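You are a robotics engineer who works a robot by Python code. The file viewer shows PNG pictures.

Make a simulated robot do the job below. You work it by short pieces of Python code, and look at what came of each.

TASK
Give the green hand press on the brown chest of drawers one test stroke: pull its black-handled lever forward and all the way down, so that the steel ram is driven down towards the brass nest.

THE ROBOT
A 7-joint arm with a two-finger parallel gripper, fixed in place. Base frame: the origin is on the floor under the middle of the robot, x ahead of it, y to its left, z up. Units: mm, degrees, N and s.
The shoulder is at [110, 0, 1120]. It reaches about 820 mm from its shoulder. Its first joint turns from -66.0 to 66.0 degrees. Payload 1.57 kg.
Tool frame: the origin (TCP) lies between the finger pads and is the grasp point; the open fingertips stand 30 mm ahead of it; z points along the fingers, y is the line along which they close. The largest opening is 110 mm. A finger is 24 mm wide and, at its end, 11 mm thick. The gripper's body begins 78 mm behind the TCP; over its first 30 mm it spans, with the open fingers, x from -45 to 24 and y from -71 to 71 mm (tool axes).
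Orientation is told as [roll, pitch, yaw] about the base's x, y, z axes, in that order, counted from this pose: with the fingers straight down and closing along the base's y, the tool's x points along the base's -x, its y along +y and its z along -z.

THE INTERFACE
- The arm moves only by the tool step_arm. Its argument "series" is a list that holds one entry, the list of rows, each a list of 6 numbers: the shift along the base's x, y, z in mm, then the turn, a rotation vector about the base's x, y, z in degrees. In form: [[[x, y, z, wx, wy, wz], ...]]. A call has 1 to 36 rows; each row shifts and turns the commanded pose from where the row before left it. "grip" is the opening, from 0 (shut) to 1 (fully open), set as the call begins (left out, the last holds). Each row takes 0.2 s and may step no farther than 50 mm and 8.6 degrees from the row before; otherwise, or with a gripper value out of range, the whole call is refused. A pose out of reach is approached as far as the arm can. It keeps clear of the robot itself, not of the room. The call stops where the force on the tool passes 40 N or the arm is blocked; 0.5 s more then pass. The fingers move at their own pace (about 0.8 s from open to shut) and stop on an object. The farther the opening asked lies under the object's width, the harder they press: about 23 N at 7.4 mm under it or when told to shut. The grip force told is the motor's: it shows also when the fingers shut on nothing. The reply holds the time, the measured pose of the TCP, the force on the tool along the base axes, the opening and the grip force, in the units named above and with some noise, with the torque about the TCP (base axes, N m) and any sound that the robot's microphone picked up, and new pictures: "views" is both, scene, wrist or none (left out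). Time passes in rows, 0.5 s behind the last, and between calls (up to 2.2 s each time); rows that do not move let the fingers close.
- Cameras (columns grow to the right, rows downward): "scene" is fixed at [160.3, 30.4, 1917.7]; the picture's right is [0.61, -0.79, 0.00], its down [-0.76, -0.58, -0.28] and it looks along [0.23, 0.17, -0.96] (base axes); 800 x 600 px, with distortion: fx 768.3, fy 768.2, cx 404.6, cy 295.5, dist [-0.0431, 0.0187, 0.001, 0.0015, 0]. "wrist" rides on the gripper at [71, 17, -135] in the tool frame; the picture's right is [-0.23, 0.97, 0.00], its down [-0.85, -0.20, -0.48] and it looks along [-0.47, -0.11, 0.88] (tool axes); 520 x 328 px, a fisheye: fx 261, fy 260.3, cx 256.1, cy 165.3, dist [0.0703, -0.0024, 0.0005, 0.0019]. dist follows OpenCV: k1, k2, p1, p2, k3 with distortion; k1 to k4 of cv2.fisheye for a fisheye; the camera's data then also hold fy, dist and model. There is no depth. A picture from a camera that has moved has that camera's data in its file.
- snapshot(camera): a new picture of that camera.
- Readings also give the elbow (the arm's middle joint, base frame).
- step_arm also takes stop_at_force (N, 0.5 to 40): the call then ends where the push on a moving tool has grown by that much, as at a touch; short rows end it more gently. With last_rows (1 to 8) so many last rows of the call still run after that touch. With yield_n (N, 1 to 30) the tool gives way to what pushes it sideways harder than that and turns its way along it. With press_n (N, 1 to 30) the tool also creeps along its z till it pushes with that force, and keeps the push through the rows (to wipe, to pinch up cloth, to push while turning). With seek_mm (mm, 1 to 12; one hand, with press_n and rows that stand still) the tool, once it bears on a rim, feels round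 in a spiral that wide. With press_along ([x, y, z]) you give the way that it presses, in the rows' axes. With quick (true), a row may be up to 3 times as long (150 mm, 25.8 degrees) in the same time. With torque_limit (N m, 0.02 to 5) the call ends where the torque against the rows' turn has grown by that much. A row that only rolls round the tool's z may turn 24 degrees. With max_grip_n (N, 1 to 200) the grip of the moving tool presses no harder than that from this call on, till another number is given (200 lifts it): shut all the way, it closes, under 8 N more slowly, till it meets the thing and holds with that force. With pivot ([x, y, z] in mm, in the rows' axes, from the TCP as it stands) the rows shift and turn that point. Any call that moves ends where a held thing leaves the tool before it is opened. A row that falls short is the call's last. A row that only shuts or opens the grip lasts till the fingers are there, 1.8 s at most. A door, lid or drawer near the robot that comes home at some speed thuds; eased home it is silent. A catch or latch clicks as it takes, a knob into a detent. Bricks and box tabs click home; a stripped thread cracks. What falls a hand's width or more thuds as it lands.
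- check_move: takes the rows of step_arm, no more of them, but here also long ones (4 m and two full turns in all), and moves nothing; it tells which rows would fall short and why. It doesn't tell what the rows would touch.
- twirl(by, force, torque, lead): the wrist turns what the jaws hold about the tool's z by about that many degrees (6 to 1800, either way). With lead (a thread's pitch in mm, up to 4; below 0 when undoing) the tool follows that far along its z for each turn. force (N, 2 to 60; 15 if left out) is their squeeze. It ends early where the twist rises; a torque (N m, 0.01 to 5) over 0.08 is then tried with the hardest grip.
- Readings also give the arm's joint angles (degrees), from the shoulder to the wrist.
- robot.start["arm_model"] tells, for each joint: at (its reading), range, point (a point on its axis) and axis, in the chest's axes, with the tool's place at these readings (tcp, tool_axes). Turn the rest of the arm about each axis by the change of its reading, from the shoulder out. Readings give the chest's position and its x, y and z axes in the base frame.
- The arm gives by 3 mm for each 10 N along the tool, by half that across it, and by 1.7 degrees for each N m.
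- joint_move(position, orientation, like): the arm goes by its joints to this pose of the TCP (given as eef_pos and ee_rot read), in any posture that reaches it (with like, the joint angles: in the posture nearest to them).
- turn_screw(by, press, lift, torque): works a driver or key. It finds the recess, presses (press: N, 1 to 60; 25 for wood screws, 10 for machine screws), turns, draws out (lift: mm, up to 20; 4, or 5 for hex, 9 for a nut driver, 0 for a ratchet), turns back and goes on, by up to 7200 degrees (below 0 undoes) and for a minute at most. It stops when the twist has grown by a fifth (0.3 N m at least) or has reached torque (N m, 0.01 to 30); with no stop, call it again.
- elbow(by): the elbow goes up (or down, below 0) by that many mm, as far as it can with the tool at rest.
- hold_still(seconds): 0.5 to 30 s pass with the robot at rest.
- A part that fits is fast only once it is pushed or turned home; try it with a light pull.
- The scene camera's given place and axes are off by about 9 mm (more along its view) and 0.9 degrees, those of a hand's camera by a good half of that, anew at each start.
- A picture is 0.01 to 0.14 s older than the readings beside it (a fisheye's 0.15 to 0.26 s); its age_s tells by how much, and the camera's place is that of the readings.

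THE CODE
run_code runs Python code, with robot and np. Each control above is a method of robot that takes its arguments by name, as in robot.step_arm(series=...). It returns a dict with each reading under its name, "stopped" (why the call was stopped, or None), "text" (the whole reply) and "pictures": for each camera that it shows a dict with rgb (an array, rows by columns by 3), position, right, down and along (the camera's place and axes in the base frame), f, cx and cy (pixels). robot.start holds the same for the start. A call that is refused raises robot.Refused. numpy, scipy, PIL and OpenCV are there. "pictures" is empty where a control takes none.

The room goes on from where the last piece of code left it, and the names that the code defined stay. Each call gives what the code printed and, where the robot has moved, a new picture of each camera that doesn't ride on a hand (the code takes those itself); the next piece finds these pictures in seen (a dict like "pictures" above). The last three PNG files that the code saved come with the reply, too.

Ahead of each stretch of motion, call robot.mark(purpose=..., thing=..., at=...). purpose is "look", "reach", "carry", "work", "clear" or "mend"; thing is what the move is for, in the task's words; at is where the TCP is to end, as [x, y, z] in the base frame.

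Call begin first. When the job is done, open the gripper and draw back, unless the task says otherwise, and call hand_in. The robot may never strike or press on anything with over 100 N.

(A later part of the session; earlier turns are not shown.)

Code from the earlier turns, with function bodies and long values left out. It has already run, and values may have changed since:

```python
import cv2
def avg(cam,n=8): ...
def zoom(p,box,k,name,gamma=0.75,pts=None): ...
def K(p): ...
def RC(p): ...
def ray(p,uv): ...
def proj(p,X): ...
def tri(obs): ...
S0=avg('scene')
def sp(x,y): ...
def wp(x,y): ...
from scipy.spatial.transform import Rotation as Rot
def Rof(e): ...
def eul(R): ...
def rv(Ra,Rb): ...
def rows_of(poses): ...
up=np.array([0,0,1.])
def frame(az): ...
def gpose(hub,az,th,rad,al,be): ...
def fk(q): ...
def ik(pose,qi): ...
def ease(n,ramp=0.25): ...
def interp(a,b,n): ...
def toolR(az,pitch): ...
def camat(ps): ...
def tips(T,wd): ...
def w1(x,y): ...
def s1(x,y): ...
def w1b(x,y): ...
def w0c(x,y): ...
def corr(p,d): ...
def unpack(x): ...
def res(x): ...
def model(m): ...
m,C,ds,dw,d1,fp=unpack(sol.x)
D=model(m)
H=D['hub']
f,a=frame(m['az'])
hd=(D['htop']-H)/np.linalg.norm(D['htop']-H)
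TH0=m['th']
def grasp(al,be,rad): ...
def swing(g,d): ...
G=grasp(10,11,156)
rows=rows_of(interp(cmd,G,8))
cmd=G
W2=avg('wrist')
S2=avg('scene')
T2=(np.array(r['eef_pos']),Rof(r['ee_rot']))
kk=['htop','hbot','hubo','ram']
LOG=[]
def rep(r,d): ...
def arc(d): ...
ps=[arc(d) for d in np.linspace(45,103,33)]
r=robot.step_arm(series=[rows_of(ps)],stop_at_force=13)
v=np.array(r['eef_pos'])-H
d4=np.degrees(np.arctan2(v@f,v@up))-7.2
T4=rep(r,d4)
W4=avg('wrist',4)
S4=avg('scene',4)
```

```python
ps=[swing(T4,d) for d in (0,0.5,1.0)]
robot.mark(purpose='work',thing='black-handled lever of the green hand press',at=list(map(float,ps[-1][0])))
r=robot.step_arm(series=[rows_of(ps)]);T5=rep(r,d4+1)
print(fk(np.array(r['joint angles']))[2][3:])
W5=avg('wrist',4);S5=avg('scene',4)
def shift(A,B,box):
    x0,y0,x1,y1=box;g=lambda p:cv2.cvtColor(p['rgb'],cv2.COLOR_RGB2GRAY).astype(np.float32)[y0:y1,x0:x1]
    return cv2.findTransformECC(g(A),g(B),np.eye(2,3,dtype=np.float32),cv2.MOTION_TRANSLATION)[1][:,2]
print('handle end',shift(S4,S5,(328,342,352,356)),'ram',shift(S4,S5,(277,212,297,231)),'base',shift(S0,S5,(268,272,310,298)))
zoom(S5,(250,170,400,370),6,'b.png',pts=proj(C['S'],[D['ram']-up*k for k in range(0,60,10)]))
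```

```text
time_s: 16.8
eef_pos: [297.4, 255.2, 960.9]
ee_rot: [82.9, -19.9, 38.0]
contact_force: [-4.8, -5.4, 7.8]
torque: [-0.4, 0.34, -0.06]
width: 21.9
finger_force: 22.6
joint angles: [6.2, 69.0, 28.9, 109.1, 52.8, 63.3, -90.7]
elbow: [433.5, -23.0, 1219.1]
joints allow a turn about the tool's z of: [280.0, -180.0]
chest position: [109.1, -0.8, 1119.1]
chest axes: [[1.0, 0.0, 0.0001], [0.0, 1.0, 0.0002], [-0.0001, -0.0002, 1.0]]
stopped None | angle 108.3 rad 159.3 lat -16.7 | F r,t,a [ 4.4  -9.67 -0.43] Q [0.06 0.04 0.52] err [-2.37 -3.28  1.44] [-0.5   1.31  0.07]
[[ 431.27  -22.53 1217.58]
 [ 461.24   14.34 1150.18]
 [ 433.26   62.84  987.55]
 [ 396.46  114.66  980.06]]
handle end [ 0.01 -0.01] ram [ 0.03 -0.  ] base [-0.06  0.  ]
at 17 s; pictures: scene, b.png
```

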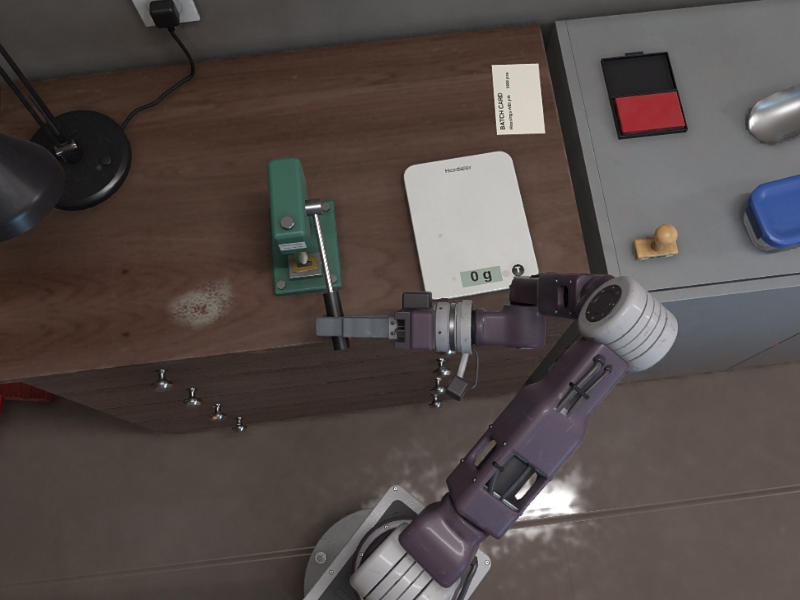

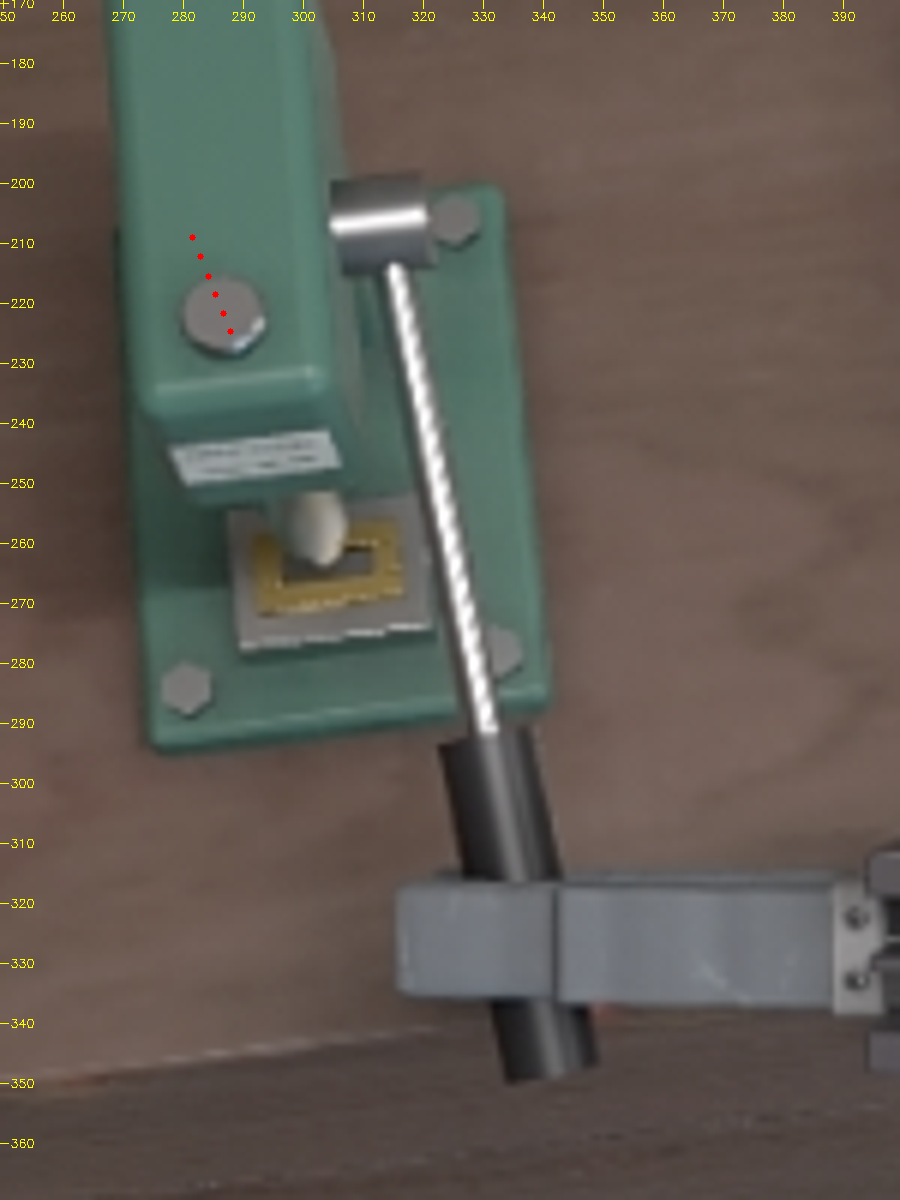

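```python
robot.mark(purpose='clear',thing='black-handled lever of the green hand press',at=list(map(float,T5[0])))
r=robot.step_arm(series=[[[0]*6]],grip=0.62);T6=rep(r,d4+1)
W6=avg('wrist',4);S6=avg('scene',4)
zoom(W6,(0,0,520,328),2,'a.png');zoom(S6,(250,170,400,370),6,'b.png',pts=proj(C['S'],[D['ram']-up*k for k in range(0,60,10)]))
print('rod',shift(S5,S6,(318,286,345,300)),'ram',shift(S5,S6,(277,212,297,231)))
```

```text
time_s: 18.4
eef_pos: [297.5, 255.1, 960.9]
ee_rot: [82.8, -19.7, 37.7]
contact_force: [0.9, -0.2, 1.6]
mean force: [0.04, -0.36, 1.33]
torque: [-0.03, 0.03, -0.01]
width: 68.6
finger_force: 0.5
joint angles: [6.2, 69.0, 28.9, 109.1, 52.7, 63.4, -90.4]
elbow: [433.5, -23.0, 1219.1]
joints allow a turn about the tool's z of: [280.0, -180.0]
chest position: [109.2, -0.6, 1119.1]
chest axes: [[1.0, 0.0, 0.0], [0.0, 1.0, 0.0], [0.0, 0.0, 1.0]]
stopped None | angle 108.3 rad 159.3 lat -16.8 | F r,t,a [-0.97 -1.36 -0.78] Q [0.   0.01 0.04] err [-2.27 -3.38  1.44] [-0.7   1.41 -0.27]
rod [-1.05 -1.02] ram [-0.62 -0.81]
at 18 s; pictures: scene, a.png, b.png
```

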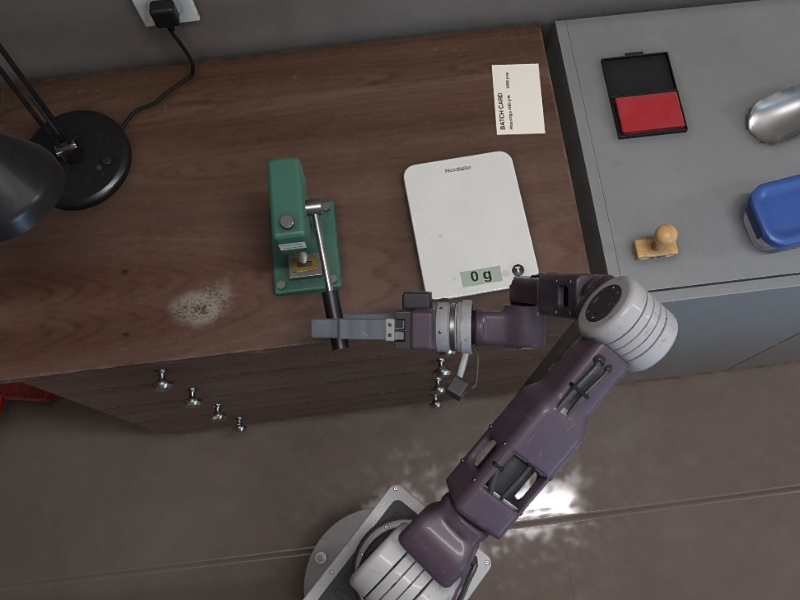

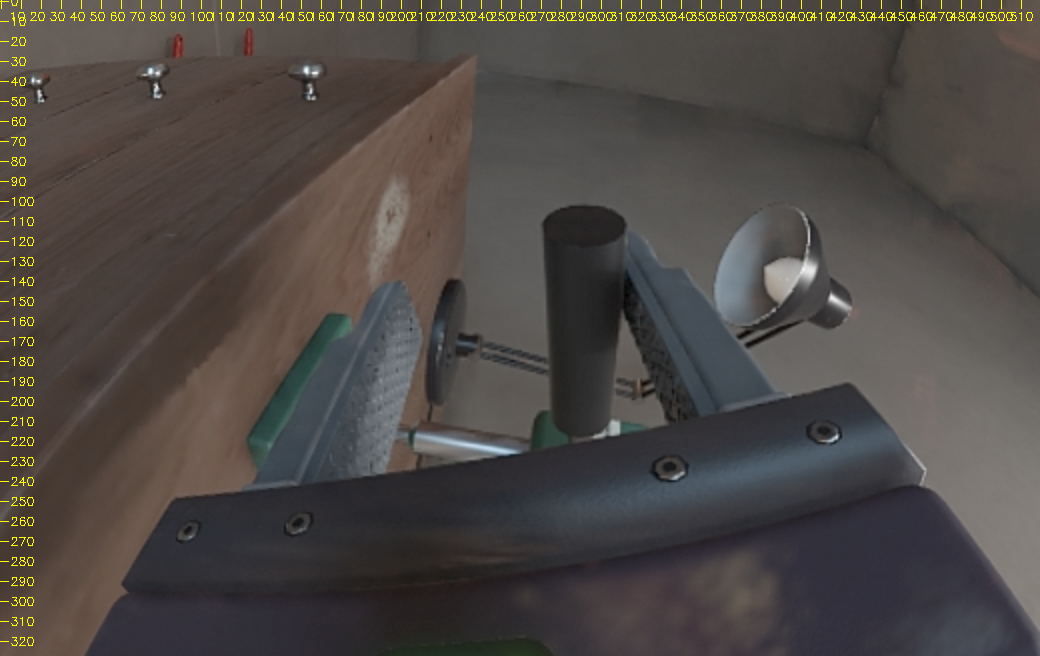

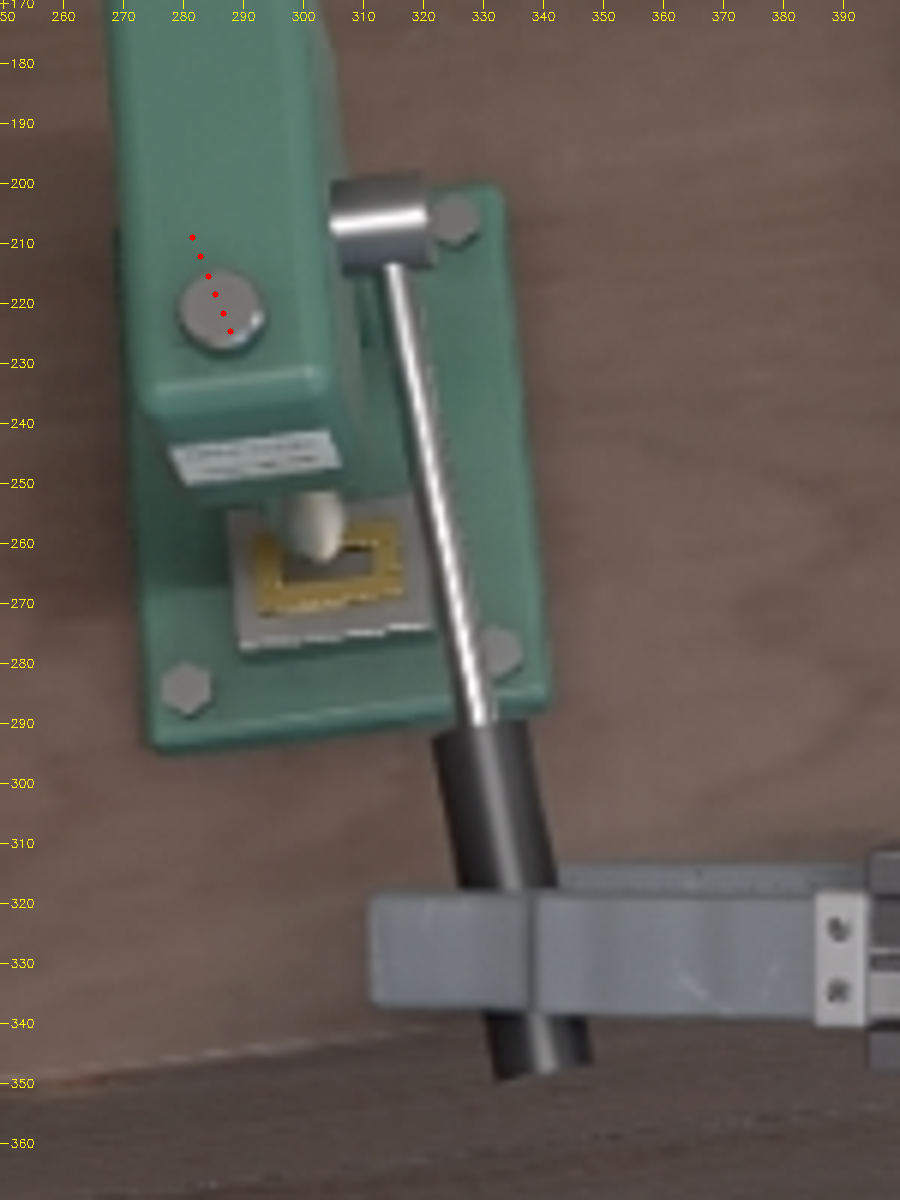

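```python
steps=np.array([2,4.5,6.5,7.5,8,8,8,8,8,8,7,6,4.5,3.2,2.2,1.8,1.6,1.6,1.8,1.8,1.0]);steps*=(d4-0.5)/steps.sum()
ds_=np.r_[d4,d4-np.cumsum(steps)];print(ds_)
e0=T6[0]-swing(G,d4)[0];w0=rv(swing(G,d4)[1],T6[1])
ps=[(swing(G,d)[0]+e0*d/d4,Rot.from_rotvec(w0*d/d4,degrees=True).as_matrix()@swing(G,d)[1]) for d in ds_]
rows=rows_of(ps);c=robot.check_move(series=[rows]);print(c['text'])
if 'every row' in c['text']:
    robot.mark(purpose='work',thing='black-handled lever of the green hand press',at=list(map(float,ps[-1][0])))
    r=robot.step_arm(series=[rows]);T7=rep(r,0.5)
    W7=avg('wrist',4);zoom(W7,(0,0,520,328),2,'a.png')
    out=(T7[0]-85*T7[1][:,2]+np.array([-12,-14,28]),toolR(133,14))
    po=interp(T7,out,7);print(out[0],robot.check_move(series=[rows_of(po)])['text'])
    for T in po: print(T[1].T@(H+156*hd-T[0]),T[1].T@(D['htop']-T[0]))
```

```text
[101.06  99.07  94.59  88.12  80.65  72.69  64.72  56.75  48.79  40.82
  32.86  25.89  19.92  15.43  12.25  10.06   8.27   6.67   5.08   3.29
   1.5    0.5 ]
every row is in reach
time_s: 23.1
eef_pos: [391.1, 348.6, 1162.3]
ee_rot: [52.8, 77.4, 17.4]
contact_force: [0.4, -0.4, 0.0]
torque: [0.01, -0.03, 0.0]
width: 68.4
finger_force: 0.1
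joint angles: [-17.4, 55.7, 20.7, 55.3, 58.6, 105.2, 58.6]
elbow: [384.7, 94.6, 1291.9]
joints allow a turn about the tool's z of: [110.0, -290.0]
chest position: [109.2, -0.6, 1119.1]
chest axes: [[1.0, 0.0, 0.0], [0.0, 1.0, 0.0], [0.0, 0.0, 1.0]]
stopped None | angle 7.1 rad 152.7 lat -16.7 | F r,t,a [-0.   -0.   -0.57] Q [ 0.    0.01 -0.03] err [ 1.79  0.77 -3.12] [ 1.36 -0.58  0.3 ]
[ 447.2   284.99 1201.51] every row is in reach
[3.36 0.26 4.34] [33.41  1.28 -1.36]
[ 1.19  1.08 10.85] [31.2   1.71  4.87]
[-3.13  2.54 25.71] [26.74  2.3  19.09]
[-6.8   3.43 41.23] [22.9   2.31 33.94]
[-9.7   3.65 56.99] [19.78  1.69 48.99]
[-11.87   3.14  72.92] [17.34  0.38 64.21]
[-13.31   1.91  88.56] [15.59 -1.61 79.13]
[-13.75   1.12  95.55] [15.   -2.73 85.79]
at 23 s; pictures: scene, a.png
```

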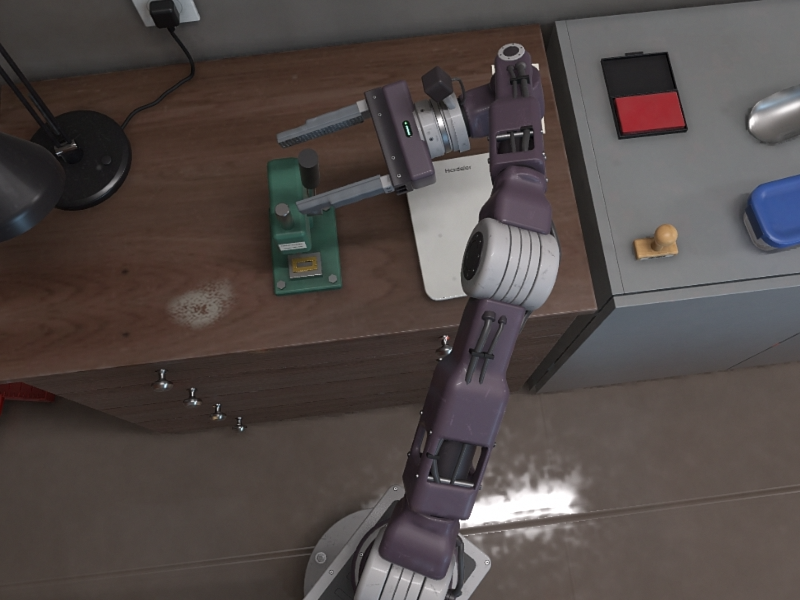

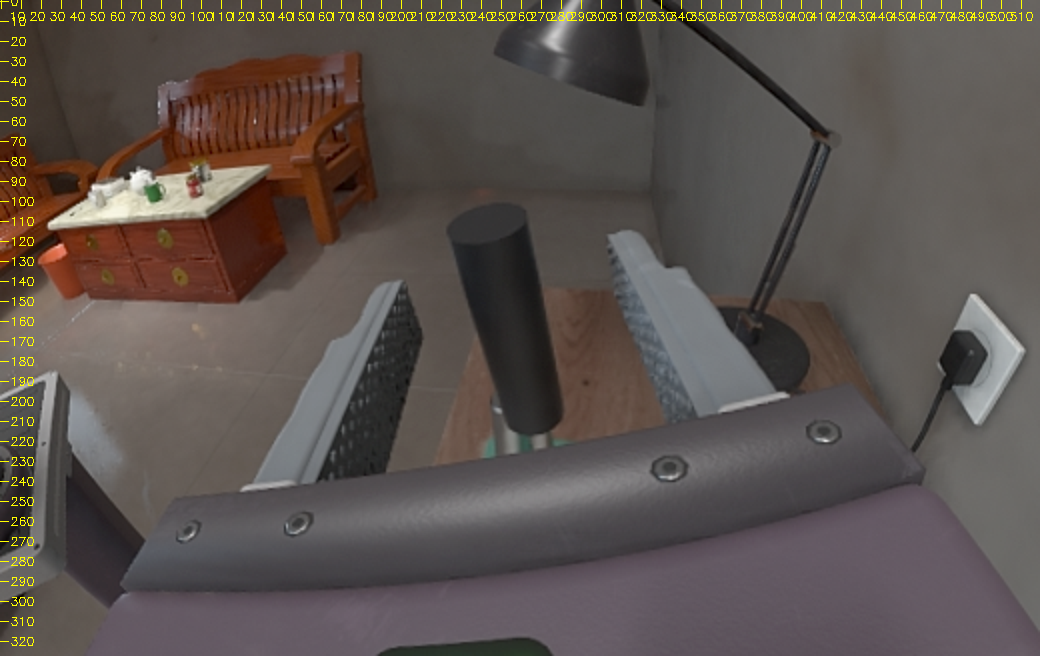

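```python
for out in [(np.array([452,245,1225.]),toolR(125,18)),(np.array([440,250,1215.]),toolR(126,18)),out]:
    po=interp(T7,out,8);c=robot.check_move(series=[rows_of(po)])
    gap=max(abs((T[1].T@(H+156*hd-T[0]))[1]) for T in po if (T[1].T@(H+156*hd-T[0]))[2]<55)
    print(out[0],c['text'],gap)
    if 'every row' in c['text'] and gap<16: break
robot.mark(purpose='clear',thing='black-handled lever of the green hand press',at=list(map(float,out[0])))
r=robot.step_arm(series=[rows_of(po)],grip=1.0);print(r['text'])
S8=avg('scene',4)
print('base',shift(S0,S8,(268,272,345,298)),'handle',shift(S0,S8,(295,144,322,190)),'scale',shift(S0,S8,(405,235,450,305)))
```

```text
[ 452.  245. 1225.] every row is in reach 10.001084170970447
time_s: 25.1
eef_pos: [451.5, 244.6, 1226.4]
ee_rot: [0.3, 71.7, -54.8]
contact_force: [0.4, -1.0, -0.2]
torque: [0.01, -0.01, 0.03]
width: 110.3
finger_force: 0.1
joint angles: [-3.2, 40.0, 13.3, 61.1, 59.0, 105.2, 73.4]
elbow: [342.4, 20.8, 1362.3]
joints allow a turn about the tool's z of: [100.0, -320.0]
chest position: [109.2, -0.6, 1119.1]
chest axes: [[1.0, 0.0, 0.0], [0.0, 1.0, 0.0], [0.0, 0.0, 1.0]]
base [-0.17  0.11] handle [0.33 0.21] scale [-0.   0.5]
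at 25 s; pictures: scene
```

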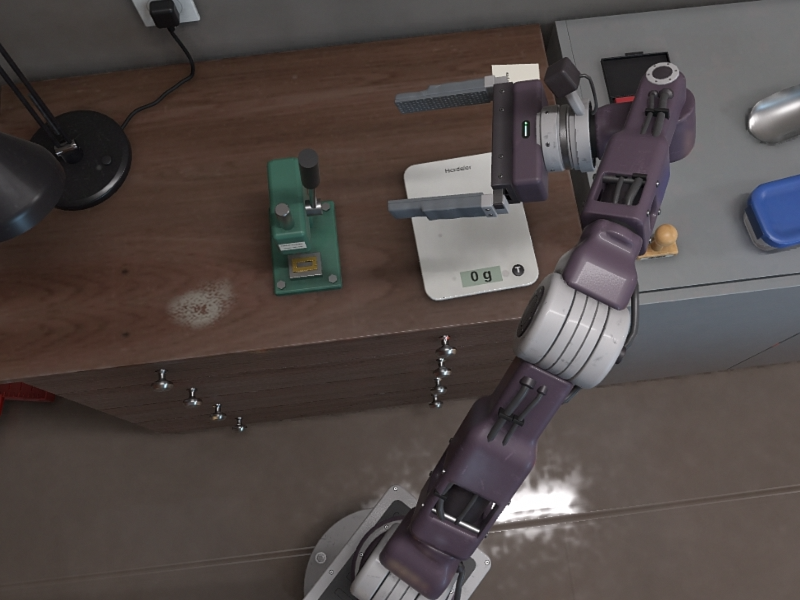

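Request:
hand_in()

```text
Handed in.
```

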